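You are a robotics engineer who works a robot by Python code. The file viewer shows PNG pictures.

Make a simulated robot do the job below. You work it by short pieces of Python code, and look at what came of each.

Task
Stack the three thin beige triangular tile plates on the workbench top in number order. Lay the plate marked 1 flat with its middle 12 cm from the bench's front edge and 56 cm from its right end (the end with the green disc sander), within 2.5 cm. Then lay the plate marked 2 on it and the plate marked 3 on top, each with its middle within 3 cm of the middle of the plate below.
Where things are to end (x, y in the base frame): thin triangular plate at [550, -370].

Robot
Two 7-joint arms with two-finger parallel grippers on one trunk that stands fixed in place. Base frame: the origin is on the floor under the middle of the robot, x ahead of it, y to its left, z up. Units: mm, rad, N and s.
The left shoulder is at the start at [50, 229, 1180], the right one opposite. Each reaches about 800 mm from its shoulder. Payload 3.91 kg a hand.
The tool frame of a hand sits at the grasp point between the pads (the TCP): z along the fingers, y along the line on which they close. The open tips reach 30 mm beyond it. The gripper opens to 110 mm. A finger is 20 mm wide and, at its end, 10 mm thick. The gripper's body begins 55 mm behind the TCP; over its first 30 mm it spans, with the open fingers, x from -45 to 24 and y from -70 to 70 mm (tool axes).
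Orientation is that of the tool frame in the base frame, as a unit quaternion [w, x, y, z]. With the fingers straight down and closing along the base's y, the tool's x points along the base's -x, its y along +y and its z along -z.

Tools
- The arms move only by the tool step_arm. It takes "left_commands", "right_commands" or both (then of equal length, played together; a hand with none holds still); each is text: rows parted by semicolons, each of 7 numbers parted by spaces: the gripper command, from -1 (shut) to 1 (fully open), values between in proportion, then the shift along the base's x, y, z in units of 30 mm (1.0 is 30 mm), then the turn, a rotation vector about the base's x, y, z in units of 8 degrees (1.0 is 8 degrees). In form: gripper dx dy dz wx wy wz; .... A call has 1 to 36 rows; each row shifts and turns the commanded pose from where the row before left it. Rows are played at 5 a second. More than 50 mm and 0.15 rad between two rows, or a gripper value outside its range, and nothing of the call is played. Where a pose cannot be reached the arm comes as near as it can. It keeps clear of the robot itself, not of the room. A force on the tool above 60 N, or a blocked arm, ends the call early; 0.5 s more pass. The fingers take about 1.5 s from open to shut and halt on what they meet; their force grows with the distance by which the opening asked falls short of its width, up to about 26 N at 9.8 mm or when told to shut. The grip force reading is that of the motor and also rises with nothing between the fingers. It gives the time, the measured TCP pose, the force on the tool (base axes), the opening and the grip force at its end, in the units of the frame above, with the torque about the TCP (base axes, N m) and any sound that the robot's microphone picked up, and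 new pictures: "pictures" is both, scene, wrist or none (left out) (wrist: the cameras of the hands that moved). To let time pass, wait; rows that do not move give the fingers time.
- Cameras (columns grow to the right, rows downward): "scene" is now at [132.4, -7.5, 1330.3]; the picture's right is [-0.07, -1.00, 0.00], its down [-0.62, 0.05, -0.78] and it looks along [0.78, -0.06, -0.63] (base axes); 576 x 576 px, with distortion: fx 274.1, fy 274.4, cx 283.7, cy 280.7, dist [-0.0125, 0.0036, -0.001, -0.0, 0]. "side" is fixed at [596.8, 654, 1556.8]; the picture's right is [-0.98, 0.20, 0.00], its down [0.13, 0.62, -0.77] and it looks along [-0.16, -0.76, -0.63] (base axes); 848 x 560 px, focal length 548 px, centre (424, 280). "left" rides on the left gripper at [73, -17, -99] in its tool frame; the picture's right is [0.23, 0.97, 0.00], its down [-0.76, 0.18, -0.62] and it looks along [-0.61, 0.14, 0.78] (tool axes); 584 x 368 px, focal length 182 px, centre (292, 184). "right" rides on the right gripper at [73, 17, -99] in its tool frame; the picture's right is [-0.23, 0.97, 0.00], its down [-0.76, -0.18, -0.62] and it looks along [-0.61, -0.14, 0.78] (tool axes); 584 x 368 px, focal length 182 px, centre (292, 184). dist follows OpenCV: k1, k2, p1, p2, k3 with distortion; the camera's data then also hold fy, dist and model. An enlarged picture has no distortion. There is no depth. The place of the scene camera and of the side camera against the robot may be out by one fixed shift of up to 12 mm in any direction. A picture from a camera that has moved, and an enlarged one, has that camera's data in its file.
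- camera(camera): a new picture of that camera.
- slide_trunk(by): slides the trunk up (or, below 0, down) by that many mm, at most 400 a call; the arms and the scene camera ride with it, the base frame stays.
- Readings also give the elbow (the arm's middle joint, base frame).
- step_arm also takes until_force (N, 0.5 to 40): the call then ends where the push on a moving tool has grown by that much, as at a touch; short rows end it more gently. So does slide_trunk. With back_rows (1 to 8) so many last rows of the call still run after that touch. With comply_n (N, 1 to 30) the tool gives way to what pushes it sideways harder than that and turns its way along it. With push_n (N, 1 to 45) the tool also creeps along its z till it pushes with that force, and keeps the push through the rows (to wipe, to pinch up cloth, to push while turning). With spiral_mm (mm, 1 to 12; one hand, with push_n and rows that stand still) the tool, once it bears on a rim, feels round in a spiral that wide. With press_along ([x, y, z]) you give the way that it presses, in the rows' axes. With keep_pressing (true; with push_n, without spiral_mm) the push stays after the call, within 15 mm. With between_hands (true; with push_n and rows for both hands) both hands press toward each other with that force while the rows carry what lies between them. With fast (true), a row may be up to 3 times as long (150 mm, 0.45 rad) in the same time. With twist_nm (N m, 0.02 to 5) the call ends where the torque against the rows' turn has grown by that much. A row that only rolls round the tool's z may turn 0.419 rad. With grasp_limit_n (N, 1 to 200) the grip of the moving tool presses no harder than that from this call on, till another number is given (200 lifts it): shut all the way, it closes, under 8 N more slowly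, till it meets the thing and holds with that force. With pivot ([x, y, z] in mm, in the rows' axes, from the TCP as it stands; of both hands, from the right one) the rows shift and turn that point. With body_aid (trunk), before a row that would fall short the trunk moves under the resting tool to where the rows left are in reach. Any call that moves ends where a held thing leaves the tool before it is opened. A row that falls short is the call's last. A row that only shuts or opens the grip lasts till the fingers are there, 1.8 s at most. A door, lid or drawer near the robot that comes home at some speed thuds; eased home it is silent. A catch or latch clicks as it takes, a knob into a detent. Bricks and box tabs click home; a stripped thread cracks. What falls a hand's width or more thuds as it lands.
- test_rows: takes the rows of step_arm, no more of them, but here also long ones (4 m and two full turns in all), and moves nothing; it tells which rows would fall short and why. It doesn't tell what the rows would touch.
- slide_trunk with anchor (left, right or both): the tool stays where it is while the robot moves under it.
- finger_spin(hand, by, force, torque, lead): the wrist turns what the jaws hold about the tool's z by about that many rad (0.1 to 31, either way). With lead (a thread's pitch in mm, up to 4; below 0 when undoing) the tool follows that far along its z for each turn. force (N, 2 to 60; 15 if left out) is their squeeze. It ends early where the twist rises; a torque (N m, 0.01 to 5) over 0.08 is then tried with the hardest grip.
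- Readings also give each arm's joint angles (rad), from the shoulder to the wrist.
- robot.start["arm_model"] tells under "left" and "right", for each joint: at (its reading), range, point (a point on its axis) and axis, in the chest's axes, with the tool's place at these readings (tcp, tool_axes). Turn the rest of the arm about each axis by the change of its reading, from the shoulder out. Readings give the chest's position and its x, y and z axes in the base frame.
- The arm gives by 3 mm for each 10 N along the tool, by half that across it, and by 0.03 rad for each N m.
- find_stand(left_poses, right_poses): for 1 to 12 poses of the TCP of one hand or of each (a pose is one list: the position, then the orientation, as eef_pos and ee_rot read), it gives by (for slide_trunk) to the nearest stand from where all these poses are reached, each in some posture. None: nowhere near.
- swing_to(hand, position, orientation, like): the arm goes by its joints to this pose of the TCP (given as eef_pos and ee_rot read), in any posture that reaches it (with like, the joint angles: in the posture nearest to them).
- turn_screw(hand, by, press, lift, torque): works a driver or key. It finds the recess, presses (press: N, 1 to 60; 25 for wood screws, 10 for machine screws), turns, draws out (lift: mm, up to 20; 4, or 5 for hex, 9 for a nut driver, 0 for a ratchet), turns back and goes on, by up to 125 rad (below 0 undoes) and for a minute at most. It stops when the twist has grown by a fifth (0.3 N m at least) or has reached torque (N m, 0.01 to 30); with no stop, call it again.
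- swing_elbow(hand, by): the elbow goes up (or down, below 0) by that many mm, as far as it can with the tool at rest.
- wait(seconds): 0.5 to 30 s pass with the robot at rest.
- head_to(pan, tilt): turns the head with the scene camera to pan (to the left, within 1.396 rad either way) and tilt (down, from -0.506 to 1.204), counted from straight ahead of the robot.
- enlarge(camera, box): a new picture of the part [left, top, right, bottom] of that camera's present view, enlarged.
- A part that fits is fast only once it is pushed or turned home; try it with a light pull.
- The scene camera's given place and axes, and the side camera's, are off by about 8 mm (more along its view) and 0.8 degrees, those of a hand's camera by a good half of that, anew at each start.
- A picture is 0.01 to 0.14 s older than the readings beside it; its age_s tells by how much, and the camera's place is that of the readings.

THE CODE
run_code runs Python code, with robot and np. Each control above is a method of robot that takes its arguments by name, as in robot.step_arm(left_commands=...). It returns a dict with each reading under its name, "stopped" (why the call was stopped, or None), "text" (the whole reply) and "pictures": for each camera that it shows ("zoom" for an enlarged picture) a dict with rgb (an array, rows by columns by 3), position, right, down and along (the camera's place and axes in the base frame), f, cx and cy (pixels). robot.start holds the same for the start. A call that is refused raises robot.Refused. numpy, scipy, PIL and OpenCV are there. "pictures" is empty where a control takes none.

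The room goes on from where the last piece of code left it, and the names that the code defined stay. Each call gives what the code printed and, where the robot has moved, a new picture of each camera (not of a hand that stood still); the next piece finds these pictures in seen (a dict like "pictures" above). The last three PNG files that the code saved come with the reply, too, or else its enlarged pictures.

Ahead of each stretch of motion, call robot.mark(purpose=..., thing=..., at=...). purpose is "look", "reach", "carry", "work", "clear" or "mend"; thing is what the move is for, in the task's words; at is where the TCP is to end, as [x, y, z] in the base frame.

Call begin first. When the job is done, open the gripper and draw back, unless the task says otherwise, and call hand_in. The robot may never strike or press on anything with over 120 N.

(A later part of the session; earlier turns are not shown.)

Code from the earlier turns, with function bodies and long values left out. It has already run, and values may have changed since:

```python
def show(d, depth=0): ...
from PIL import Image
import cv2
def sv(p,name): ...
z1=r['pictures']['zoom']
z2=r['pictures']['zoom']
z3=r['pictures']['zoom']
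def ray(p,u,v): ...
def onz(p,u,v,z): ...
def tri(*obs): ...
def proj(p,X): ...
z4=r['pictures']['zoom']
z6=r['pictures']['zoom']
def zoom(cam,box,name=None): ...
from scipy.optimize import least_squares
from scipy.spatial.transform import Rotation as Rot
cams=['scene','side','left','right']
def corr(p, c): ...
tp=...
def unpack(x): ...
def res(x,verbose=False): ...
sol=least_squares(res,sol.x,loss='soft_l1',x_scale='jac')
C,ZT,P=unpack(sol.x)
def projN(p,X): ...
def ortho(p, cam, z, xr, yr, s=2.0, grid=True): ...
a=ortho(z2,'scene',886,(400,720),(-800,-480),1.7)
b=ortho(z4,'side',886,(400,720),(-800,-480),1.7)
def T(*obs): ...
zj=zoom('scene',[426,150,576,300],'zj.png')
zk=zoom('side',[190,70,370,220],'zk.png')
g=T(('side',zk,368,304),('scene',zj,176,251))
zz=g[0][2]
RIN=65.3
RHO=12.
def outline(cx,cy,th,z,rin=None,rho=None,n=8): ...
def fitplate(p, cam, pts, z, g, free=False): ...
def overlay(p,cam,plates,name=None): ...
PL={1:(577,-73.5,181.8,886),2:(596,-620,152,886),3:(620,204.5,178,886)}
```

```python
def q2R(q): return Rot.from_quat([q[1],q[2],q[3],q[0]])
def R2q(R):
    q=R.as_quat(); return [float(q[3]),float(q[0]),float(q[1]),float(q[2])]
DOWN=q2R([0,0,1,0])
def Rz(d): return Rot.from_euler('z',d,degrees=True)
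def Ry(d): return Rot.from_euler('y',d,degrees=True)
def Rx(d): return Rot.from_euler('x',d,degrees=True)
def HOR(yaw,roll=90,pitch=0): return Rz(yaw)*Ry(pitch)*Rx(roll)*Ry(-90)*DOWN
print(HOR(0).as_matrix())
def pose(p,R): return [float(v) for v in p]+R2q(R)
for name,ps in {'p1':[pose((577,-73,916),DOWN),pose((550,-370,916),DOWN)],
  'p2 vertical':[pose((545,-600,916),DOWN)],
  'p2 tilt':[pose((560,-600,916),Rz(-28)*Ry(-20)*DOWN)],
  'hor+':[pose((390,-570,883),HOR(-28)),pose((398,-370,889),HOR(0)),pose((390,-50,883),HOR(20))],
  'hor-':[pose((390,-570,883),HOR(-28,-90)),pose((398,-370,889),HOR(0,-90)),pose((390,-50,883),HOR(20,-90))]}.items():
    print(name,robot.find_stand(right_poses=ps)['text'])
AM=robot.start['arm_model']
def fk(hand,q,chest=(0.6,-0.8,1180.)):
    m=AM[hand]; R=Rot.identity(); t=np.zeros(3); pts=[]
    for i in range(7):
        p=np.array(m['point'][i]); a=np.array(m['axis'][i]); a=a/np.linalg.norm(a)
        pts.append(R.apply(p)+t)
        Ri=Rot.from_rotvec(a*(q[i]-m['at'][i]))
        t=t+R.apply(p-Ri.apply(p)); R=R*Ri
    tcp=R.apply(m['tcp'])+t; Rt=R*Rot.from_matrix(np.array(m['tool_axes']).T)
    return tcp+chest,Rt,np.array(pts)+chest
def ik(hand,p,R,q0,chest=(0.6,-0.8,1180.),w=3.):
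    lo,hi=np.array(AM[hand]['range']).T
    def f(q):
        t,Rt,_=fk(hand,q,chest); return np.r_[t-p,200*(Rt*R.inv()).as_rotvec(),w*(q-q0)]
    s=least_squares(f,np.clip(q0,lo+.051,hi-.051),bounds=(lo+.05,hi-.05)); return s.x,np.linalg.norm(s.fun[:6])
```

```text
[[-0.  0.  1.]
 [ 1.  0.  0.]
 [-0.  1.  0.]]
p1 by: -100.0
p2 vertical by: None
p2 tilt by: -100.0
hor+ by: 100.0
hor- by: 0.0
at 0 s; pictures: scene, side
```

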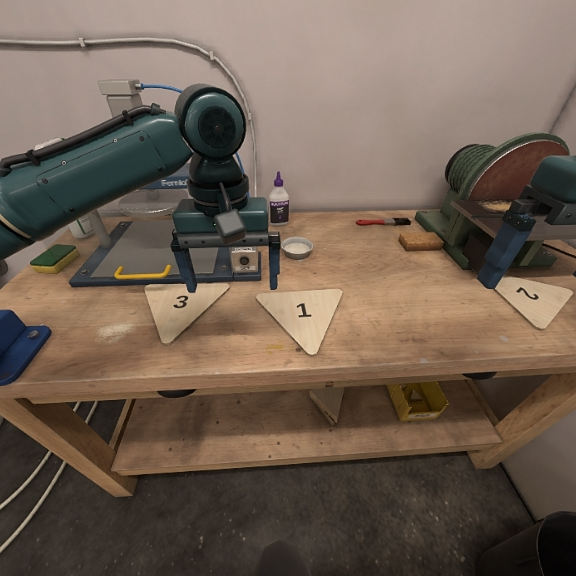

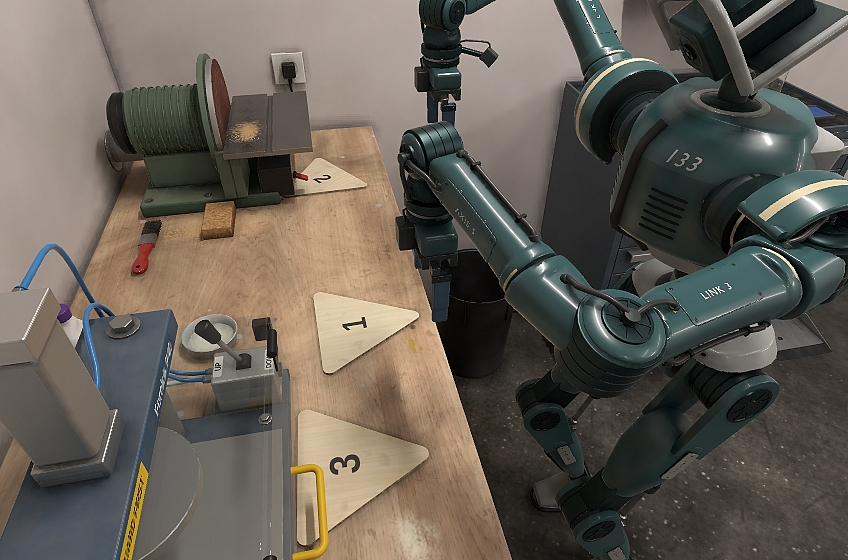

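```python
np.set_printoptions(precision=2,suppress=True,linewidth=160)
qr0=np.array(robot.start['right_joint angles']); ql0=np.array(robot.start['left_joint angles'])
print(fk('right',qr0)[0])
for nm,p,R in [('p1',(577,-73,916),DOWN),('p1t',(577,-73,916),Ry(-15)*DOWN),('tgt',(550,-370,916),DOWN),('tgt t',(550,-370,916),Ry(-15)*DOWN),('p2',(560,-600,916),Rz(-28)*Ry(-20)*DOWN),('p2',(560,-600,916),Rz(-28)*Ry(-30)*DOWN)]:
    q,e=ik('right',np.array(p),R,qr0,w=1); pts=fk('right',q)[2]
    print(nm,q,round(e,1),'elbow',pts[3],'reach',np.linalg.norm(pts[5]-pts[1]))
def fmt(rows): return '; '.join(' '.join(f'{v:.4f}' for v in r) for r in rows)
def rows_from(p0,R0,poses):
    rows=[]; p=np.array(p0,float); R=R0
    for g,pp,RR in poses:
        pp=np.array(pp,float)
        rows.append([g,*((pp-p)/30),*(np.degrees((RR*R.inv()).as_rotvec())/8)]); p=pp; R=RR
    return rows
p0=np.array(robot.start['right_eef_pos']); R0=q2R(robot.start['right_ee_rot'])
print(robot.test_rows(right_commands=fmt(rows_from(p0,R0,[(0,(570,-100,990),DOWN),(0,(577,-73,916),DOWN),(0,(550,-370,916),DOWN)])))['text'])
```

```text
[ 370.33 -307.29 1153.25]
p1 [-1.1   2.52  0.82  1.77  1.85 -0.71  0.94] 135.5 elbow [ 288.54 -399.58 1285.19] reach 416.99368738375716
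p1t [-1.1   2.52  0.8   1.84  1.53 -0.62  1.17] 119.9 elbow [ 288.53 -399.75 1284.94] reach 401.8872389837717
tgt [-1.1   2.52  0.4   1.31  2.31 -0.89  0.19] 12.6 elbow [ 287.16 -405.04 1279.18] reach 509.02620391466115
tgt t [-1.07  2.41  0.43  1.48  2.   -0.65  0.42] 0.0 elbow [ 266.52 -430.54 1277.94] reach 478.37907406040614
p2 [-1.1   2.39  0.    1.03  2.72 -0.54  0.05] 18.1 elbow [ 261.01 -442.3  1264.12] reach 550.5773581897248
p2 [-1.1   2.37  0.    1.1   2.61 -0.34  0.14] 3.6 elbow [ 257.24 -446.71 1262.21] reach 541.1105646154081
right hand would fall short: row 1, 2, 3 (row 1: joint 1, 2 at its end (1 is at the shoulder); short by 109.0 mm and 0.0 rad; another posture of the arm reaches the last pose; with body_aid the robot looks for a place from which the rows are in reach)
at 0 s; pictures: scene, side
```

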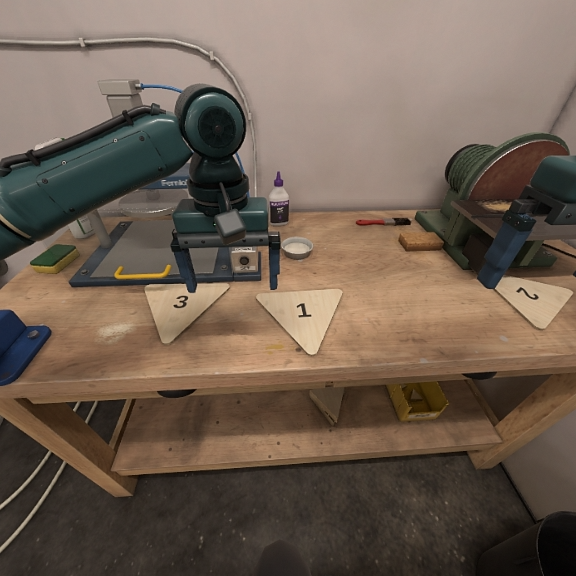

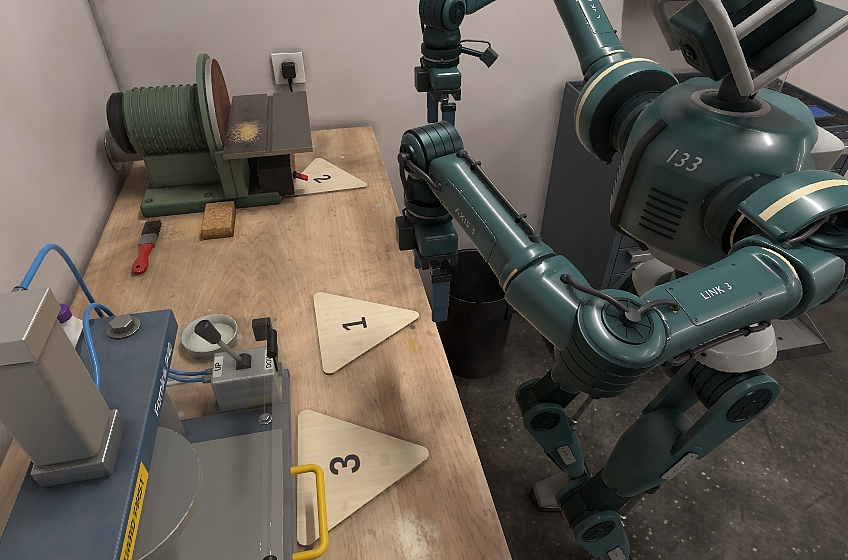

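```python
rng=np.random.default_rng(0)
def allik(hand,p,R,n=40,chest=(0.6,-0.8,1180.)):
    lo,hi=np.array(AM[hand]['range']).T; out=[]
    for i in range(n):
        q0=rng.uniform(lo,hi)
        q,e=ik(hand,np.array(p,float),R,q0,chest,w=0.3)
        if e<1: out.append(q)
    return out
qn=np.array([1.4,0.5,1.2,1.3,-1.5,-1.5,-1.2])
print(fk('right',qn)[0],fk('right',qn)[1].as_matrix(),fk('right',qn)[2][3])
for q in sorted(allik('right',(577,-73,916),DOWN,50),key=lambda q:q[0]): print(q,fk('right',q)[2][3])
```

```text
[ 238.09 -750.2  1084.14] [[-0.85  0.45 -0.27]
 [ 0.53  0.75 -0.4 ]
 [ 0.02 -0.48 -0.88]] [ 311.13 -394.79 1142.42]
[ 0.92 -0.26 -0.12  1.   -0.07 -1.95  0.25] [ 300.16 -146.6  1014.75]
[ 0.92 -0.23 -0.18  1.    0.01 -1.95  0.29] [ 302.94 -156.06 1014.48]
[ 0.94 -0.17 -0.3   1.    0.15 -1.94  0.36] [ 307.99 -172.4  1015.79]
[ 0.96 -0.1  -0.42  1.    0.3  -1.92  0.44] [ 313.69 -189.68 1019.75]
[ 1.02 -0.01 -0.61  1.    0.53 -1.88  0.54] [ 322.65 -214.53 1030.78]
[ 1.12  0.1  -0.9   1.    0.84 -1.78  0.67] [ 335.05 -244.3  1055.96]
[ 1.13  0.1  -0.92  1.    0.87 -1.77  0.67] [ 336.01 -246.35 1058.45]
[ 1.13  0.11 -0.93  1.   -2.27  1.77 -2.47] [ 336.13 -246.63 1058.78]
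[ 1.18  0.14 -1.05  1.    1.   -1.72  0.72] [ 340.9  -256.1  1072.56]
[ 1.33  0.19 -1.36  1.   -1.86  1.58 -2.36] [ 350.39 -270.56 1109.48]
[ 1.4   0.2  -1.51  1.    1.41 -1.5   0.8 ] [ 353.93 -273.26 1128.95]
[ 1.48  0.2  -1.66  1.    1.55 -1.43  0.8 ] [ 356.71 -272.96 1149.31]
[ 1.51  0.2  -1.72  1.   -1.54  1.4  -2.34] [ 357.51 -272.05 1156.96]
[ 1.53  0.2  -1.77  1.    1.64 -1.38  0.8 ] [ 358.01 -271.08 1162.56]
[ 1.54  0.19 -1.79  1.   -1.48  1.37 -2.34] [ 358.22 -270.53 1165.26]
[ 1.56  0.19 -1.83  1.   -1.44  1.34 -2.34] [ 358.62 -269.14 1171.07]
[ 1.56  0.19 -1.84  1.   -1.43  1.34 -2.34] [ 358.67 -268.95 1171.8 ]
[ 1.57  0.19 -1.86  1.    1.73 -1.33  0.8 ] [ 358.84 -268.1  1174.82]
[ 1.62  0.17 -1.95  1.   -1.33  1.28 -2.35] [ 359.28 -264.15 1186.35]
[ 1.68  0.14 -2.11  1.    1.97 -1.21  0.76] [ 359.21 -254.98 1205.2 ]
[ 1.82  0.02 -2.46  1.    2.36 -1.05  0.65] [ 354.81 -222.61 1242.53]
at 0 s; pictures: none, as the robot has not moved
```

```python
for tgt,qq in [((560,-110,1000),[1.5,0.25,-1.6,1.1,1.5,-1.5,0.8]),((560,-110,1000),[1.75,0.15,-2.2,1.1,2.0,-1.2,0.8]),((500,-200,1020),[1.5,0.5,-1.8,1.4,1.7,-1.5,0.8])]:
    q1,e=ik('right',np.array(tgt,float),DOWN,np.array(qq),w=1); print('goal',q1,e)
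    for s in np.linspace(0,1,9):
        t,R,pts=fk('right',qr0+(q1-qr0)*s); print('  ',t.round(),R.apply([0,0,1]),pts[3].round())
print()
q=np.array([1.4,0.2,-1.5,1,1.41,-1.5,0.8])
for nm,p,R in [('p1',(577,-73,916),DOWN),('tgt',(550,-370,916),DOWN),('p2',(560,-600,916),Rz(-28)*Ry(-20)*DOWN),('p2',(570,-606,916),Rz(-28)*Ry(-25)*DOWN),('p2e',(470,-590,916),Rz(-28)*Ry(-25)*DOWN)]:
    q,e=ik('right',np.array(p),R,q,w=1); pts=fk('right',q)[2]
    print(nm,q,round(e,1),'elbow',pts[3],'reach',np.linalg.norm(pts[5]-pts[1]))
qs=q.copy()
for roll in (90,-90):
    q=qs.copy(); print('roll',roll)
    Ra=Rz(-28)*Ry(-25)*DOWN; Rb=HOR(-28,roll)
    for s in np.linspace(0.1,1,10):
        R=Rot.from_rotvec((Rb*Ra.inv()).as_rotvec()*s)*Ra
        q,e=ik('right',np.array([470-110*s,-590+40*s,960-70*s]),R,q,w=1)
    print(q,e,fk('right',q)[2][3])
    for nm,p,R in [('g2',(385,-560,883),HOR(-28,roll)),('pl',(398,-370,889),HOR(0,roll)),('back',(365,-370,889),HOR(0,roll)),('g3',(385,-200,883),HOR(10,roll)),('g3',(385,-100,883),HOR(20,roll)),('g3',(385,-100,883),HOR(40,roll))]:
        q,e=ik('right',np.array(p),R,q,w=1); pts=fk('right',q)[2]
        print(nm,q,round(e,1),'elbow',pts[3],'wrist',pts[5])
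```

```text
goal [ 1.58  0.37 -1.55  1.22  1.57 -1.59  0.85] 0.0014908883887147575
   [ 370. -307. 1153.] [-0. -0. -1.] [ 114. -459. 1380.]
   [ 376. -389. 1149.] [ 0.1   0.14 -0.98] [  69. -504. 1325.]
   [ 380. -437. 1110.] [ 0.16  0.29 -0.94] [  54. -532. 1253.]
   [ 399. -441. 1052.] [ 0.16  0.43 -0.89] [  71. -540. 1181.]
   [ 433. -399.  999.] [ 0.1   0.53 -0.84] [ 118. -528. 1124.]
   [ 474. -327.  966.] [-0.01  0.55 -0.83] [ 183. -497. 1094.]
   [ 509. -243.  958.] [-0.1   0.47 -0.88] [ 252. -450. 1096.]
   [ 536. -166.  969.] [-0.11  0.28 -0.95] [ 311. -391. 1128.]
   [ 560. -110. 1000.] [-0. -0. -1.] [ 347. -322. 1183.]
goal [ 1.91  0.28 -2.14  1.22  2.06 -1.27  0.77] 0.0013860956436040986
   [ 370. -307. 1153.] [-0. -0. -1.] [ 114. -459. 1380.]
   [ 373. -386. 1142.] [ 0.1   0.22 -0.97] [  64. -506. 1321.]
   [ 381. -420. 1095.] [ 0.17  0.43 -0.89] [  50. -534. 1244.]
   [ 407. -400. 1035.] [ 0.16  0.61 -0.78] [  77. -539. 1171.]
   [ 444. -332.  989.] [ 0.06  0.72 -0.69] [ 136. -523. 1121.]
   [ 476. -242.  965.] [-0.08  0.72 -0.69] [ 211. -486. 1109.]
   [ 497. -161.  958.] [-0.19  0.59 -0.78] [ 281. -434. 1136.]
   [ 520. -115.  965.] [-0.18  0.34 -0.92] [ 328. -370. 1194.]
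   [ 560. -110. 1000.] [-0. -0. -1.] [ 340. -299. 1269.]
goal [ 1.72  0.72 -1.69  1.61  1.69 -1.55  0.88] 0.0025398451534963196
   [ 370. -307. 1153.] [-0. -0. -1.] [ 114. -459. 1380.]
   [ 366. -379. 1149.] [ 0.08  0.11 -0.99] [  67. -498. 1337.]
   [ 362. -419. 1119.] [ 0.13  0.23 -0.96] [  44. -524. 1278.]
   [ 371. -423. 1075.] [ 0.13  0.36 -0.92] [  51. -538. 1217.]
   [ 394. -393. 1034.] [ 0.09  0.45 -0.89] [  85. -538. 1167.]
   [ 424. -340. 1008.] [ 0.02  0.48 -0.88] [ 138. -525. 1138.]
   [ 452. -281.  998.] [-0.05  0.41 -0.91] [ 199. -499. 1137.]
   [ 476. -230. 1003.] [-0.07  0.25 -0.97] [ 255. -463. 1165.]
   [ 500. -200. 1020.] [-0. -0. -1.] [ 294. -419. 1215.]

p1 [ 1.4   0.2  -1.5   1.    1.41 -1.51  0.8 ] 0.0 elbow [ 353.85 -273.23 1128.44] reach 554.237726542767
tgt [ 1.37  0.86 -1.47  1.21  1.47 -1.47  0.35] 0.0 elbow [ 262.76 -452.8  1137.98] reach 523.980175068148
p2 [ 1.31  1.05 -1.42  0.85  1.42 -1.09  0.32] 0.0 elbow [ 216.25 -489.35 1138.76] reach 571.868872762095
p2 [ 1.29  1.06 -1.42  0.88  1.38 -1.    0.35] 0.0 elbow [ 212.57 -491.35 1136.81] reach 569.371926512843
p2e [ 1.23  1.44 -1.47  1.45  1.31 -0.95  0.6 ] 0.0 elbow [ 108.08 -534.53 1161.52] reach 483.644523759891
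roll 90
[ 2.33  2.52 -2.52  1.94 -0.5  -0.14  2.95] 56.34302254371111 [-115.22 -420.94  999.79]
g2 [ 2.44  2.52 -2.52  1.86  0.3  -0.1   2.13] 64.1 elbow [ -93.98 -420.94  982.35] wrist [ 187.48 -521.03  948.34]
pl [ 1.28  1.29 -2.47  2.02  1.98  1.37  0.95] 0.0 elbow [ 139.18 -524.53 1137.62] wrist [ 208.   -370.06  889.02]
back [ 1.25  1.34 -2.51  2.07  1.91  1.42  0.94] 0.0 elbow [ 123.09 -529.06 1138.82] wrist [ 175.   -370.02  889.  ]
g3 [ 1.11  0.89 -2.35  2.13  2.09  1.57  0.64] 0.0 elbow [ 228.86 -461.81 1075.6 ] wrist [ 197.89 -233.02  883.  ]
g3 [ 1.09  0.65 -2.29  2.09  2.14  1.53  0.53] 0.0 elbow [ 270.49 -406.64 1050.07] wrist [ 206.47 -165.    883.  ]
g3 [ 1.29  0.74 -2.47  2.05  1.89  1.23  0.8 ] 0.0 elbow [ 274.29 -429.23 1098.17] wrist [ 239.46 -222.14  883.  ]
roll -90
[ 0.8   1.53 -1.93  1.86 -0.94 -1.37  1.07] 0.001627100360938469 [  68.73 -538.73 1152.79]
g2 [ 0.82  1.48 -1.91  1.77 -0.91 -1.31  1.08] 0.0 elbow [  81.16 -536.71 1142.86] wrist [ 217.25 -470.78  883.  ]
pl [ 0.83  1.37 -1.95  2.02 -1.23 -1.24  0.9 ] 0.0 elbow [ 104.37 -530.1  1121.41] wrist [ 208.   -369.98  889.  ]
back [ 0.79  1.41 -1.99  2.07 -1.29 -1.31  0.9 ] 0.0 elbow [  91.96 -533.17 1127.47] wrist [ 175.   -369.98  889.  ]
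g3 [ 0.78  1.02 -1.94  2.13 -1.17 -1.36  0.53] 0.0 elbow [ 171.55 -483.35 1047.37] wrist [ 197.88 -232.98  883.  ]
g3 [ 0.8   0.79 -1.94  2.09 -1.12 -1.3   0.41] 0.0 elbow [ 211.96 -436.06 1012.89] wrist [ 206.45 -164.97  883.  ]
g3 [ 0.97  0.92 -2.05  2.05 -1.38 -0.95  0.72] 0.0 elbow [ 212.01 -465.33 1057.6 ] wrist [ 239.43 -222.11  883.  ]
at 0 s; pictures: none, as the robot has not moved
```

```python
HANDPTS=np.array([[x,y,30] for x in(-10,10) for y in(-65,65)]+[[x,y,z] for x in(-52,24) for y in(-70,70) for z in(-55,-130)]+[[95,17,-99],[73,17,-75]])
goal=np.array([560,-125,1025.])
q1,e=ik('right',goal,DOWN,np.array([1.55,0.35,-1.5,1.2,1.5,-1.55,0.8]),w=1); print(q1,e)
tl,Rl,_=fk('left',ql0); LP=tl+Rl.apply(HANDPTS)
for s in np.linspace(0,1,11):
    t,R,pts=fk('right',qr0+(q1-qr0)*s); W=t+R.apply(HANDPTS)
    print(t.round(),'low',W[:,2].min().round(),'maxx',W[:,0].max().round(),'left',np.linalg.norm(W[:,None]-LP[None],axis=2).min().round())
from scipy.interpolate import CubicSpline
def G(w): return 2*w/110-1
def ease(t): return 0.5-0.5*np.cos(np.pi*t)
def trap(t,a=0.25):
    v=1/(1-a); t=np.asarray(t,float)
    return np.where(t<a,v*t*t/(2*a),np.where(t>1-a,1-v*(1-t)**2/(2*a),v*(t-a/2)))
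def bez(P,s):
    P=[np.array(p,float) for p in P]
    while len(P)>1: P=[a+(b-a)*s for a,b in zip(P[:-1],P[1:])]
    return P[0]
def curve(P,R0,R1,g0,g1,n,rs=(0,1),gs=(0,1),a=0.25):
    # Bezier through control points P, by arc length with soft start and stop
    ss=np.linspace(0,1,200); Q=np.array([bez(P,s) for s in ss]); L=np.r_[0,np.cumsum(np.linalg.norm(np.diff(Q,axis=0),axis=1))]
    rv=(R1*R0.inv()).as_rotvec(); out=[]
    for i in range(1,n+1):
        t=i/n; u=float(trap(t,a)); p=bez(P,np.interp(u*L[-1],L,ss)) if L[-1]>1e-6 else np.array(P[0],float)
        r=float(trap(np.clip((t-rs[0])/(rs[1]-rs[0]),0,1),a)); g=float(np.clip((t-gs[0])/(gs[1]-gs[0]),0,1))
        out.append((g0+(g1-g0)*g,p,Rot.from_rotvec(rv*r)*R0))
    return out
ST=dict(robot.start)
def cur(h): return np.array(ST[h+'_eef_pos'],float),q2R(ST[h+'_ee_rot'])
def upd(r,h=None):
    global ST
    ST.update({k:v for k,v in r.items() if k!='pictures'})
    for k in ([h] if h else ['left','right']):
        p,R=cur(k); print(k,'pos',p,'z',R.apply([0,0,1]).round(3),'y',R.apply([0,1,0]).round(3),'F',r.get(k+'_force'),'T',r.get(k+'_wrist_torque'),'w',r.get(k+'_gripper_width'),'gf',r.get(k+'_grip_force'),'q',r.get(k+'_joint angles'))
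    print('t',r.get('time_s'),'stopped',r['stopped'],'chest',r.get('chest position'))
    known_keys=('time_s','left_','right_','trunk travel','chest','head pan')
    for l in r['text'].split('\n'):
        if not l.startswith(known_keys): print('  >>',l)
    return r
def mk(h,poses,start=None):
    p,R=start or cur(h); rows=rows_from(p,R,poses); A=np.array(rows)
    assert np.linalg.norm(A[:,1:4],axis=1).max()*30<=49.5 and np.radians(np.linalg.norm(A[:,4:],axis=1).max()*8)<=0.149,(np.linalg.norm(A[:,1:4],axis=1).max()*30,np.radians(np.linalg.norm(A[:,4:],axis=1).max()*8))
    return fmt(rows)
def test(h,poses): print(robot.test_rows(**{h+'_commands':mk(h,poses)})['text'])
def go(h,poses,**kw):
    kw.setdefault('pictures','none')
    return upd(robot.step_arm(**{h+'_commands':mk(h,poses)},**kw),h)
```

```text
[ 1.59  0.4  -1.49  1.23  1.56 -1.66  0.83] 0.0006066274658040944
[ 370. -307. 1153.] low 1123.0 maxx 423.0 left 222.0
[ 375. -374. 1155.] low 1117.0 maxx 435.0 left 295.0
[ 376. -422. 1134.] low 1088.0 maxx 441.0 left 341.0
[ 383. -445. 1096.] low 1044.0 maxx 451.0 left 365.0
[ 402. -439. 1052.] low 995.0 maxx 472.0 left 362.0
[ 430. -407. 1013.] low 954.0 maxx 503.0 left 329.0
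[ 463. -354.  987.] low 927.0 maxx 539.0 left 279.0
[ 494. -291.  977.] low 919.0 maxx 574.0 left 221.0
[ 520. -226.  980.] low 927.0 maxx 601.0 left 167.0
[ 541. -170.  997.] low 952.0 maxx 612.0 left 114.0
[ 560. -125. 1025.] low 995.0 maxx 612.0 left 46.0
at 0 s; pictures: none, as the robot has not moved
```

```python
goal=np.array([560,-160,1025.])
q1,e=ik('right',goal,DOWN,np.array([1.55,0.4,-1.5,1.2,1.5,-1.6,0.8]),w=1)
robot.mark(purpose='reach',thing='plate marked 1',at=[577,-82,916])
r=upd(robot.swing_to(hand='right',position=goal.tolist(),orientation=R2q(DOWN),like=q1.tolist()),'right')
p,R=cur('right')
A=curve([p,(577,-82,985),(577,-82,926)],R,DOWN,1,G(60),7)
B=curve([(577,-82,926),(577,-82,916)],DOWN,DOWN,G(60),G(60),2)+curve([(577,-82,916),(550,-378.5,916)],DOWN,DOWN,G(60),G(60),14)
t=robot.test_rows(right_commands=mk('right',A+B))['text']; print(t)
if r['stopped'] is None and 'short' not in t.replace('no row would fall short',''):
    go('right',A)
```

```text
right pos [ 560.3 -161.1 1025.5] z [-0. -0. -1.] y [ 0.  1. -0.] F [-0.7, 0.4, -1.0] T [-0.02, -0.04, -0.01] w 109.9 gf 0.1 q [1.573, 0.483, -1.473, 1.264, 1.541, -1.667, 0.78]
t 4.1 stopped None chest [0.9, -0.4, 1186.5]
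every row is in reach
right pos [576.8 -80.7 924.4] z [-0.  0. -1.] y [-0.01  1.    0.  ] F [-0.7, -0.3, 0.9] T [-0.05, -0.01, 0.02] w 59.9 gf 0.0 q [1.408, 0.229, -1.511, 1.018, 1.428, -1.508, 0.787]
t 5.9 stopped None chest [0.7, -0.3, 1186.6]
  >> right joints allow a turn about the tool's z of: [2.269, -3.665]
at 6 s; pictures: scene, right, side
```

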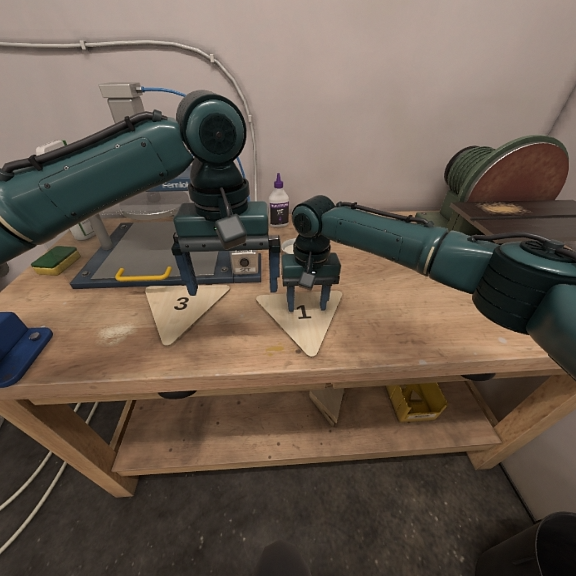

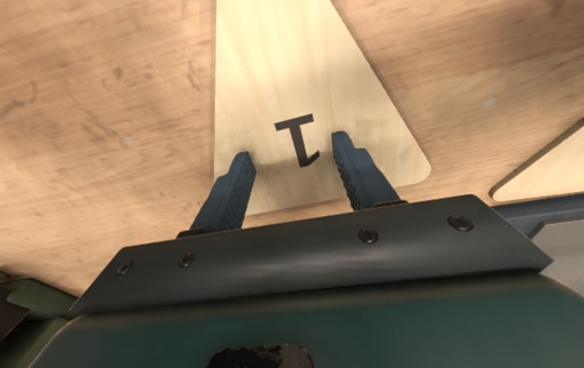

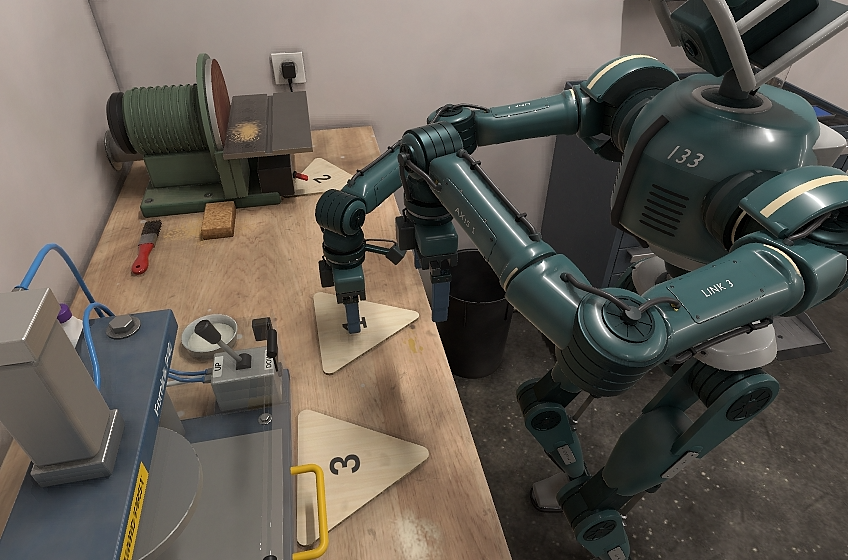

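```python
p,R=cur('right')
r=go('right',[(G(60),(p[0],p[1],p[2]-2*i),R) for i in range(1,8)],until_force=3)
```

```text
right pos [575.9 -80.5 916.3] z [-0.  0. -1.] y [-0.01  1.    0.  ] F [-1.6, -0.4, 0.6] T [-0.02, 0.0, 0.01] w 60.2 gf 0.1 q [1.422, 0.229, -1.557, 1.014, 1.461, -1.478, 0.787]
t 7.8 stopped stopped in row 7 (right hand): the force on the tool changed by as much as was asked; the commanded pose now lies on the row's line, as far along as the tool got chest [-0.9, -0.5, 1181.4]
  >> right joints allow a turn about the tool's z of: [2.269, -3.665]
  >> stopped in row 7 (right hand): the force on the tool changed by as much as was asked; the commanded pose now lies on the row's line, as far along as the tool got
at 8 s; pictures: scene, right, side
```

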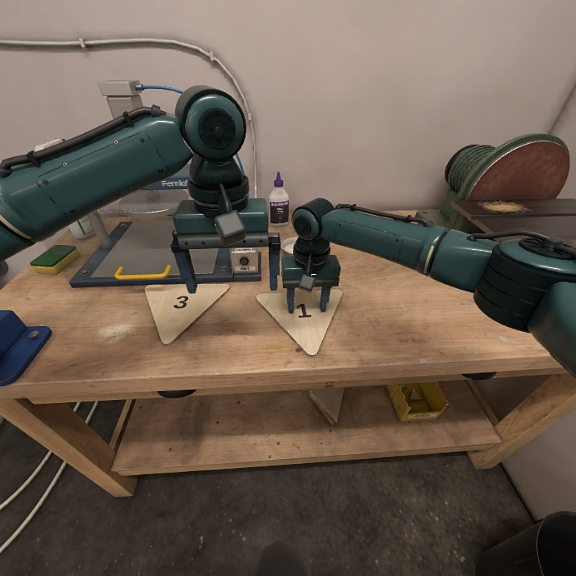

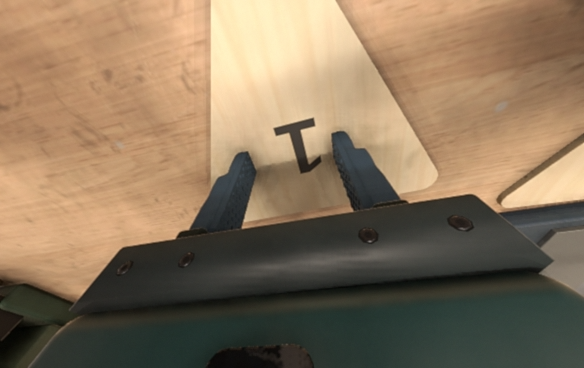

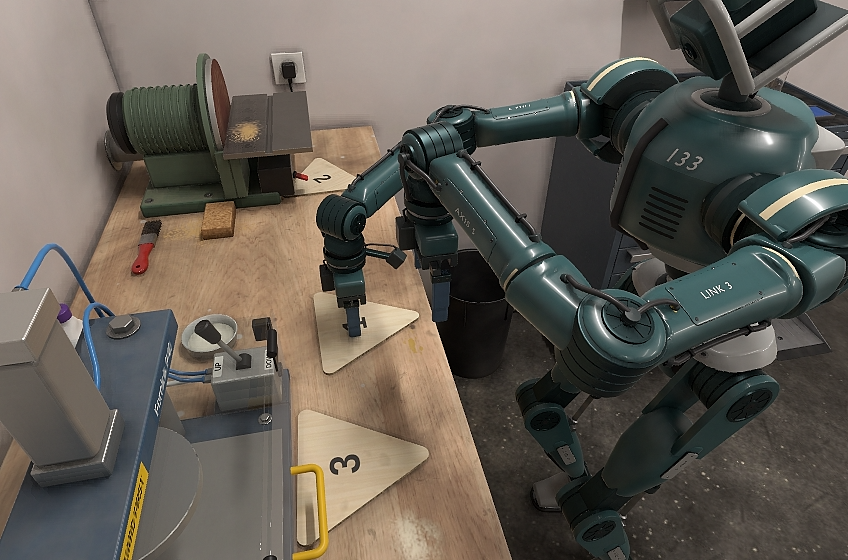

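```python
robot.mark(purpose='carry',thing='plate marked 1',at=[549,-377,916])
p,R=cur('right'); P1s=p.copy()
d=np.array([550-577,-370+73.5,0.])
r=go('right',[(G(60),p,R)]*2+curve([p,p+0.25*d],R,R,G(60),G(60),6),push_n=7)
def look(cam,center,half,plates,name):
    # enlarge round a base-frame point and draw the plate outlines
    base=robot.camera(camera=cam)['pictures'][cam]
    q=corr(base,C[cam]); u,v=proj(q,center); H,W=base['rgb'].shape[:2]
    s=half*base['f']/((np.array(center)-q['position'])@q['along'])
    sx=s*W/H
    box=[max(0,u-sx),max(0,v-s),min(W,u+sx),min(H,v+s)]
    z=zoom(cam,[int(round(b)) for b in box]); overlay(z,cam,plates,name); return z
p2,_=cur('right'); e=(577+p2[0]-P1s[0],-73.5+p2[1]-P1s[1],181.8,886)
look('side',(e[0],e[1],886),110,[e],'a.png'); look('scene',(e[0],e[1],886),140,[e],'b.png');
```

```text
right pos [ 569.3 -153.6  915.7] z [ 0.  0. -1.] y [-0.  1.  0.] F [0.1, 3.2, 7.2] T [-0.12, 0.01, 0.02] w 59.6 gf 0.1 q [1.405, 0.429, -1.532, 1.164, 1.445, -1.482, 0.733]
t 9.8 stopped None chest [-1.4, 0.0, 1181.5]
  >> right joints allow a turn about the tool's z of: [2.269, -3.665]
at 10 s; pictures: scene, right, side, a.png, b.png
```

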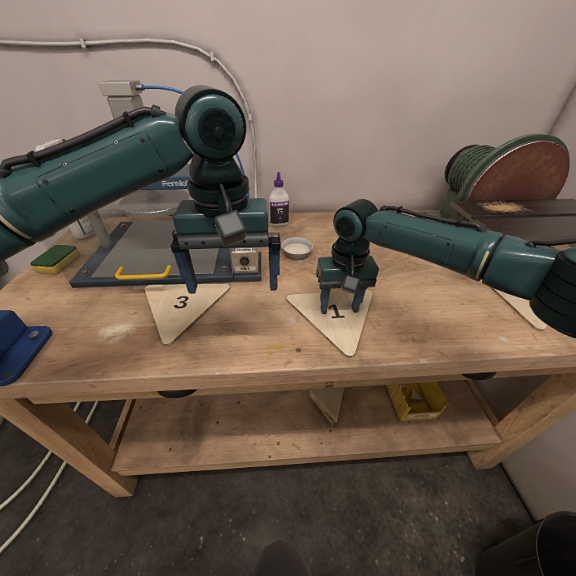

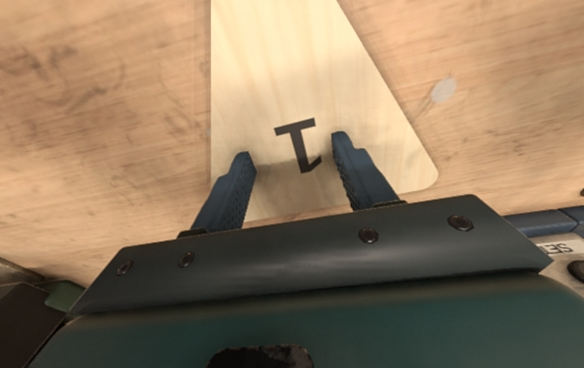

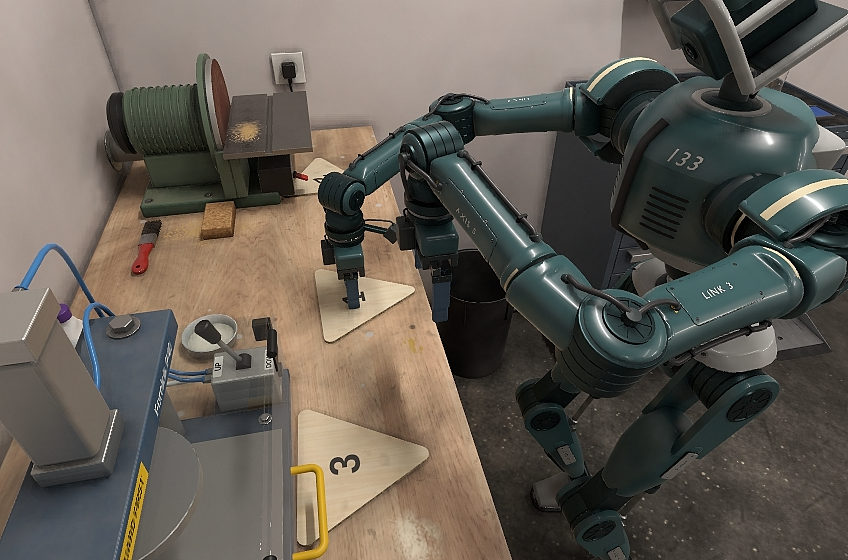

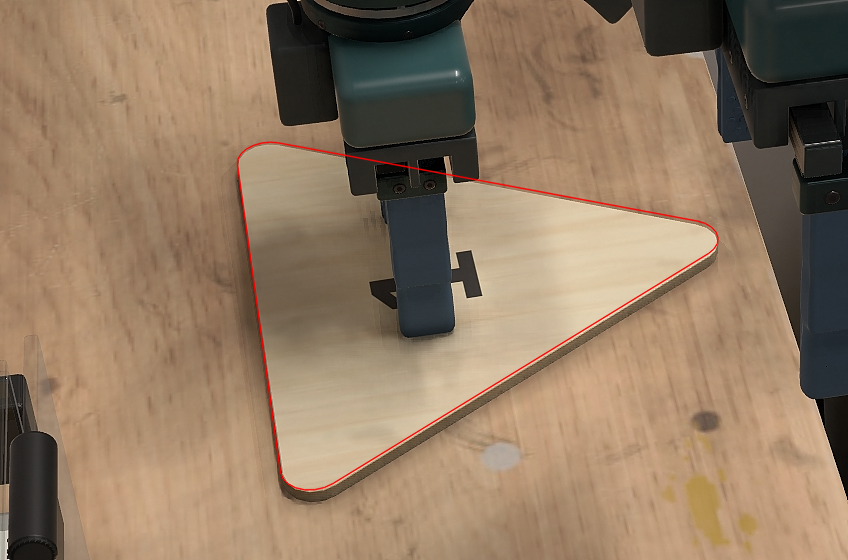

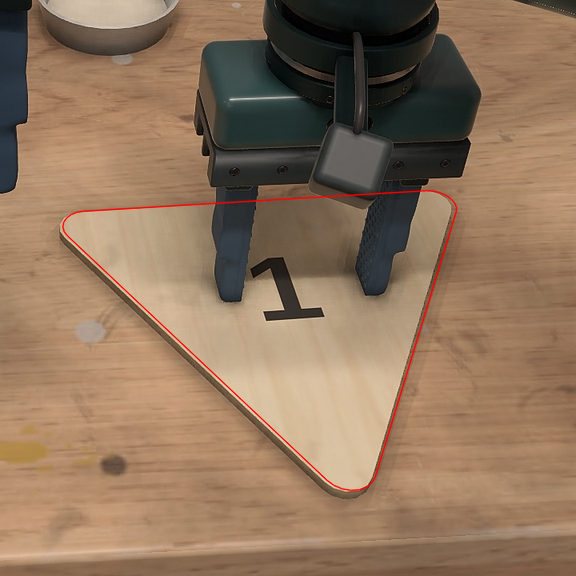

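```python
p,R=cur('right')
r=go('right',curve([p,(548.5,-378.5,p[2])],R,Rz(-1.5)*R,G(60),G(60),11),push_n=7)
e=(549.5,-370,180.3,886)
zs=look('side',(e[0],e[1],886),110,[e],'a.png'); zc_=look('scene',(e[0],e[1],886),140,[e],'b.png');
```

```text
right pos [ 549.6 -378.2  915.9] z [ 0. -0. -1.] y [0.02 1.   0.  ] F [0.8, -0.5, 9.2] T [0.08, 0.09, 0.03] w 59.6 gf 0.1 q [1.344, 0.874, -1.44, 1.194, 1.45, -1.473, 0.335]
t 12.5 stopped None chest [-0.6, 0.8, 1180.8]
  >> right joints allow a turn about the tool's z of: [2.618, -3.316]
at 12 s; pictures: scene, right, side, a.png, b.png
```

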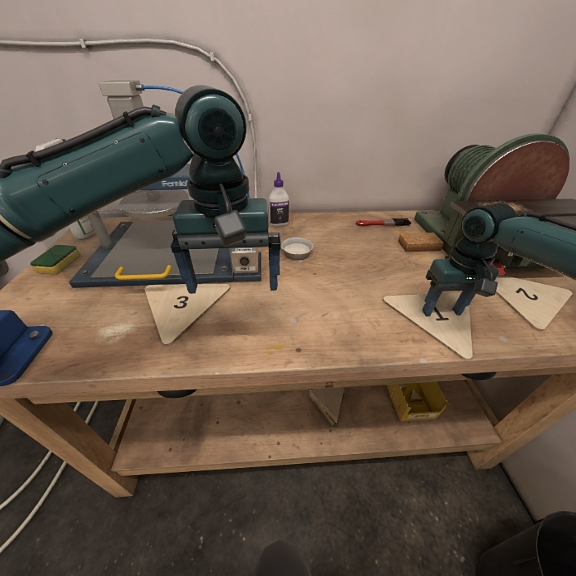

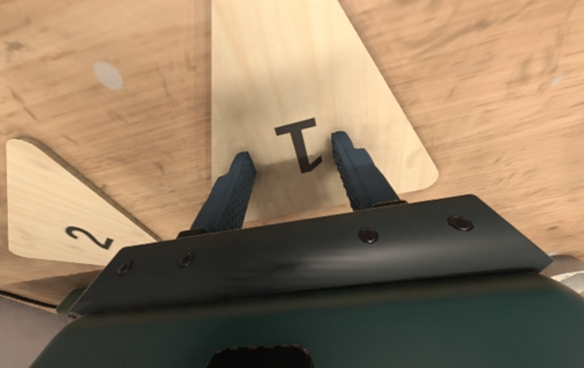

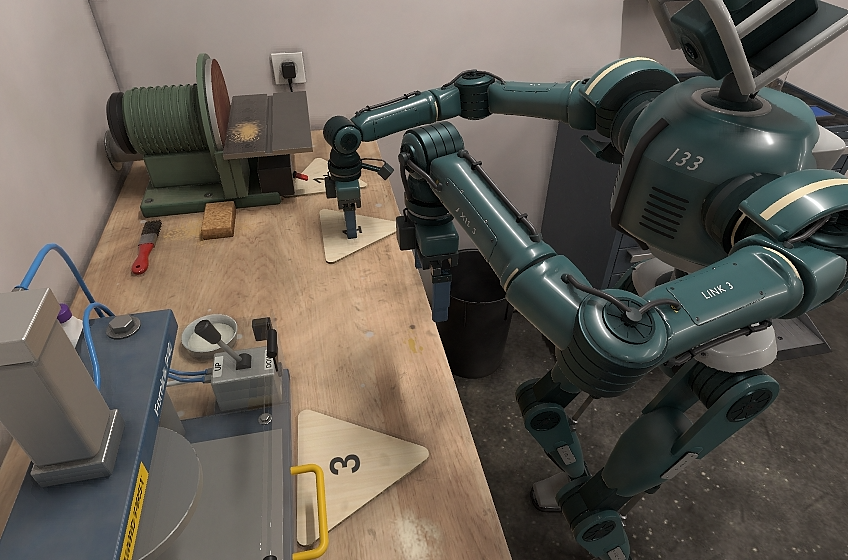

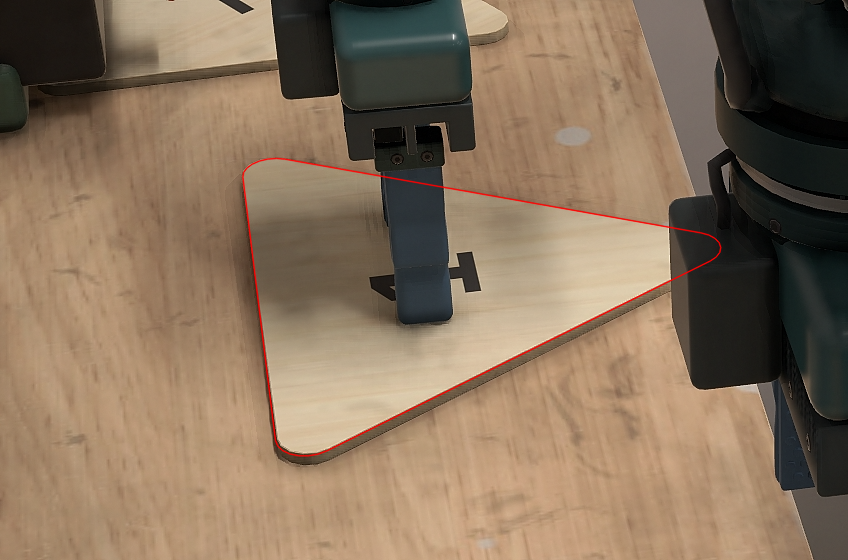

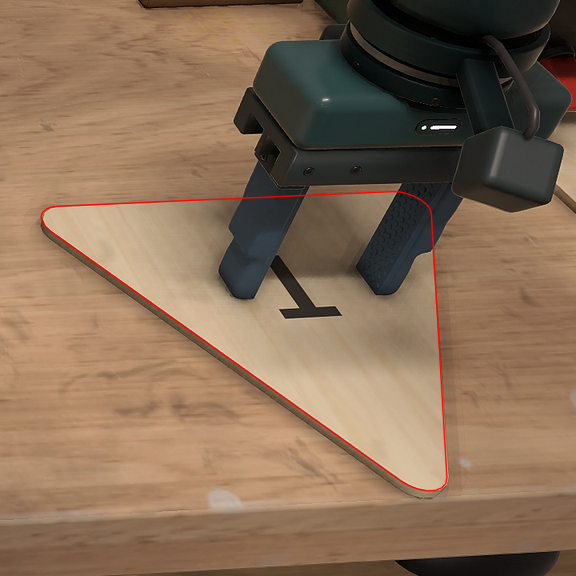

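```python
R2=Rz(-15)*Ry(-25)*DOWN
c2=np.array([562,-603,886.3]); tcp2=c2-R2.apply([10,0,30]); print(tcp2)
p,R=cur('right')
A=curve([p,p+(0,0,55),(505,-470,975),tcp2+(-12,3,60),tcp2+(0,0,7)],R,R2,G(60),G(52),12,rs=(0.1,0.85),gs=(0.15,0.7))
g=np.linspace
BODY=np.array([[x,y,z] for x in(-50,24) for y in g(-70,70,8) for z in g(-55,-230,15)]+[[x,y,z] for x in(-10,10) for y in(-42,42) for z in g(-55,30,6)])
def boxd(W,lo,hi): return np.linalg.norm(np.maximum(0,np.maximum(np.array(lo)-W,W-np.array(hi))),axis=1).min()
for gg,pp,RR in A:
    W=pp+RR.apply(BODY); print(pp.round(),'table',boxd(W,(610,-817,1026),(800,-479,1041)).round(),'switch',boxd(W,(628,-565,915),(670,-545,950)).round(),'low',W[:,2].min().round(1))
R2e=Rz(28)*R2; c2e=np.array([503,-600,886.3])+Rz(28).apply(c2-np.array([597,-620,886.3])); tcp2e=c2e-R2e.apply([10,0,30]); print(c2e,tcp2e)
B=curve([tcp2,tcp2e],R2,R2e,G(52),G(52),10)
test('right',A+B)
```

```text
[ 558.51 -602.06  917.72]
[ 549. -378.  921.] table 32.0 switch 104.0 low 890.8
[ 547. -383.  935.] table 29.0 switch 105.0 low 904.6
[ 542. -401.  951.] table 26.0 switch 102.0 low 920.1
[ 536. -429.  961.] table 34.0 switch 100.0 low 929.7
[ 533. -458.  966.] table 39.0 switch 95.0 low 934.3
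[ 533. -488.  968.] table 41.0 switch 86.0 low 935.9
[ 535. -518.  967.] table 36.0 switch 83.0 low 935.0
[ 539. -547.  963.] table 30.0 switch 69.0 low 931.4
[ 545. -575.  955.] table 25.0 switch 52.0 low 923.5
[ 553. -595.  942.] table 22.0 switch 43.0 low 910.5
[ 557. -601.  929.] table 23.0 switch 40.0 low 898.1
[ 559. -602.  925.] table 24.0 switch 40.0 low 893.3
[ 464.12 -601.42  886.3 ] [ 460.59 -602.23  917.72]
every row is in reach
at 12 s; pictures: scene, side
```

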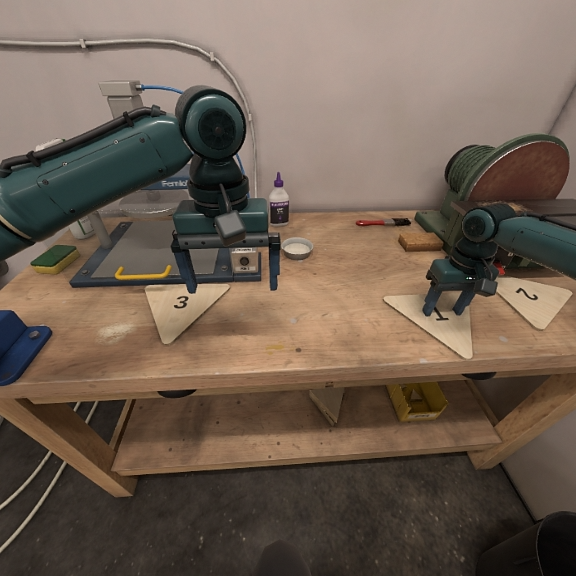

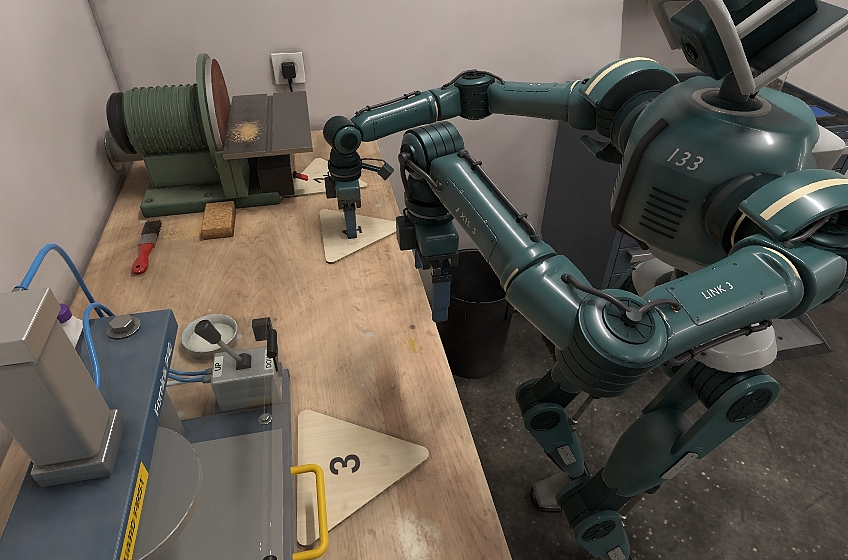

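```python
robot.mark(purpose='reach',thing='plate marked 2',at=tcp2.round().tolist())
r=go('right',A)
p,R=cur('right')
if r['stopped'] is None and np.linalg.norm(p-tcp2-(0,0,7))<5:
    r=go('right',[(G(52),(p[0],p[1],p[2]-2*i),R) for i in range(1,8)],until_force=3)
P1=(550,-370,180.3,886); P2=(597,-620,152,886)
look('side',(560,-520,886),130,[P1,P2],'a.png');
```

```text
right pos [ 557.4 -604.8  920.3] z [ 0.41 -0.11 -0.91] y [0.26 0.96 0.01] F [0.3, 0.3, -0.3] T [0.0, -0.01, 0.02] w 52.7 gf 0.1 q [1.215, 1.117, -1.307, 0.908, 1.471, -0.998, 0.044]
t 15.5 stopped None chest [-0.2, -0.2, 1184.8]
  >> right joints allow a turn about the tool's z of: [2.967, -2.967]
at 15 s; pictures: scene, right, side, a.png
```

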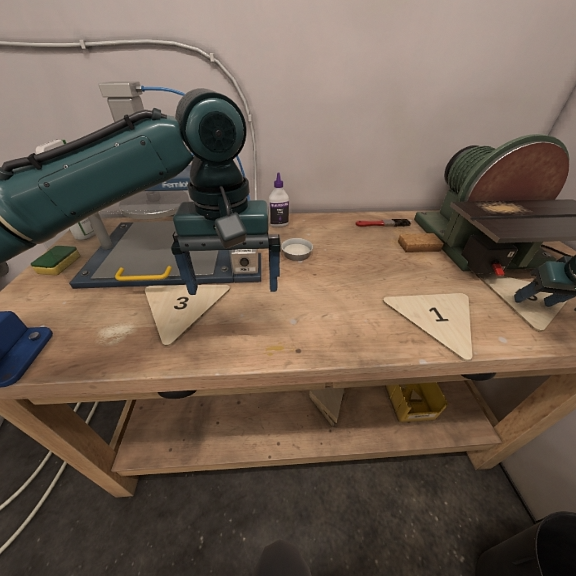

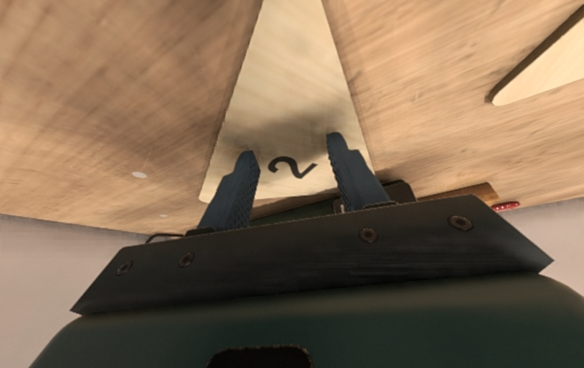

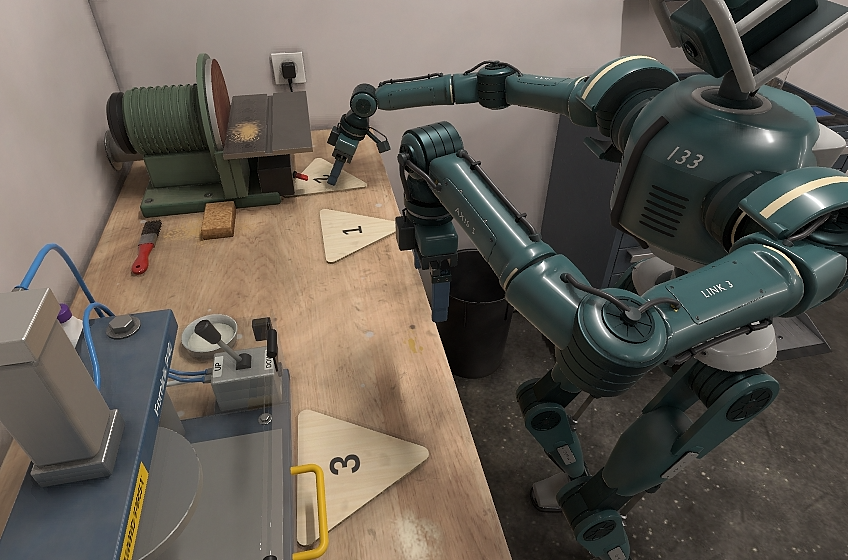

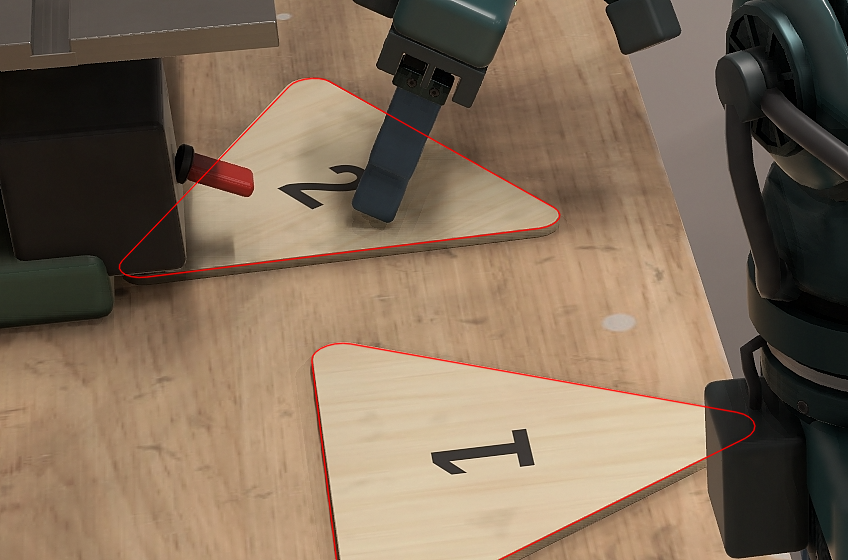

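```python
p,R=cur('right')
cnow=p+R.apply([10,0,30]); cnow[2]=886.3
c2e=np.array([503,-600,886.3])+Rz(28).apply(cnow-np.array([597,-620,886.3])); tcp2e=c2e-R2e.apply([10,0,30]); tcp2e[2]=p[2]-2.5
robot.mark(purpose='carry',thing='plate marked 2',at=tcp2e.round().tolist())
pd=p-(0,0,2.5)
r=go('right',[(G(52),pd,R2)]*3+curve([pd,tcp2e],R2,R2e,G(52),G(52),11),push_n=7,press_along=[0,0,-1])
P2=(503,-600,180,886)
zs=look('side',(490,-570,886),110,[P1,P2],'a.png'); zc_=look('scene',(490,-570,886),130,[P1,P2],'b.png');
```

```text
right pos [ 463.2 -603.6  917.9] z [ 0.42  0.09 -0.91] y [-0.22  0.98  0.  ] F [2.0, 0.7, 5.8] T [0.03, -0.07, -0.02] w 52.7 gf 0.1 q [1.007, 1.435, -1.232, 1.208, 1.817, -0.953, -0.56]
t 18.6 stopped None chest [-0.0, 0.3, 1184.8]
  >> right joints allow a turn about the tool's z of: [3.491, -2.443]
at 19 s; pictures: scene, right, side, a.png, b.png
```

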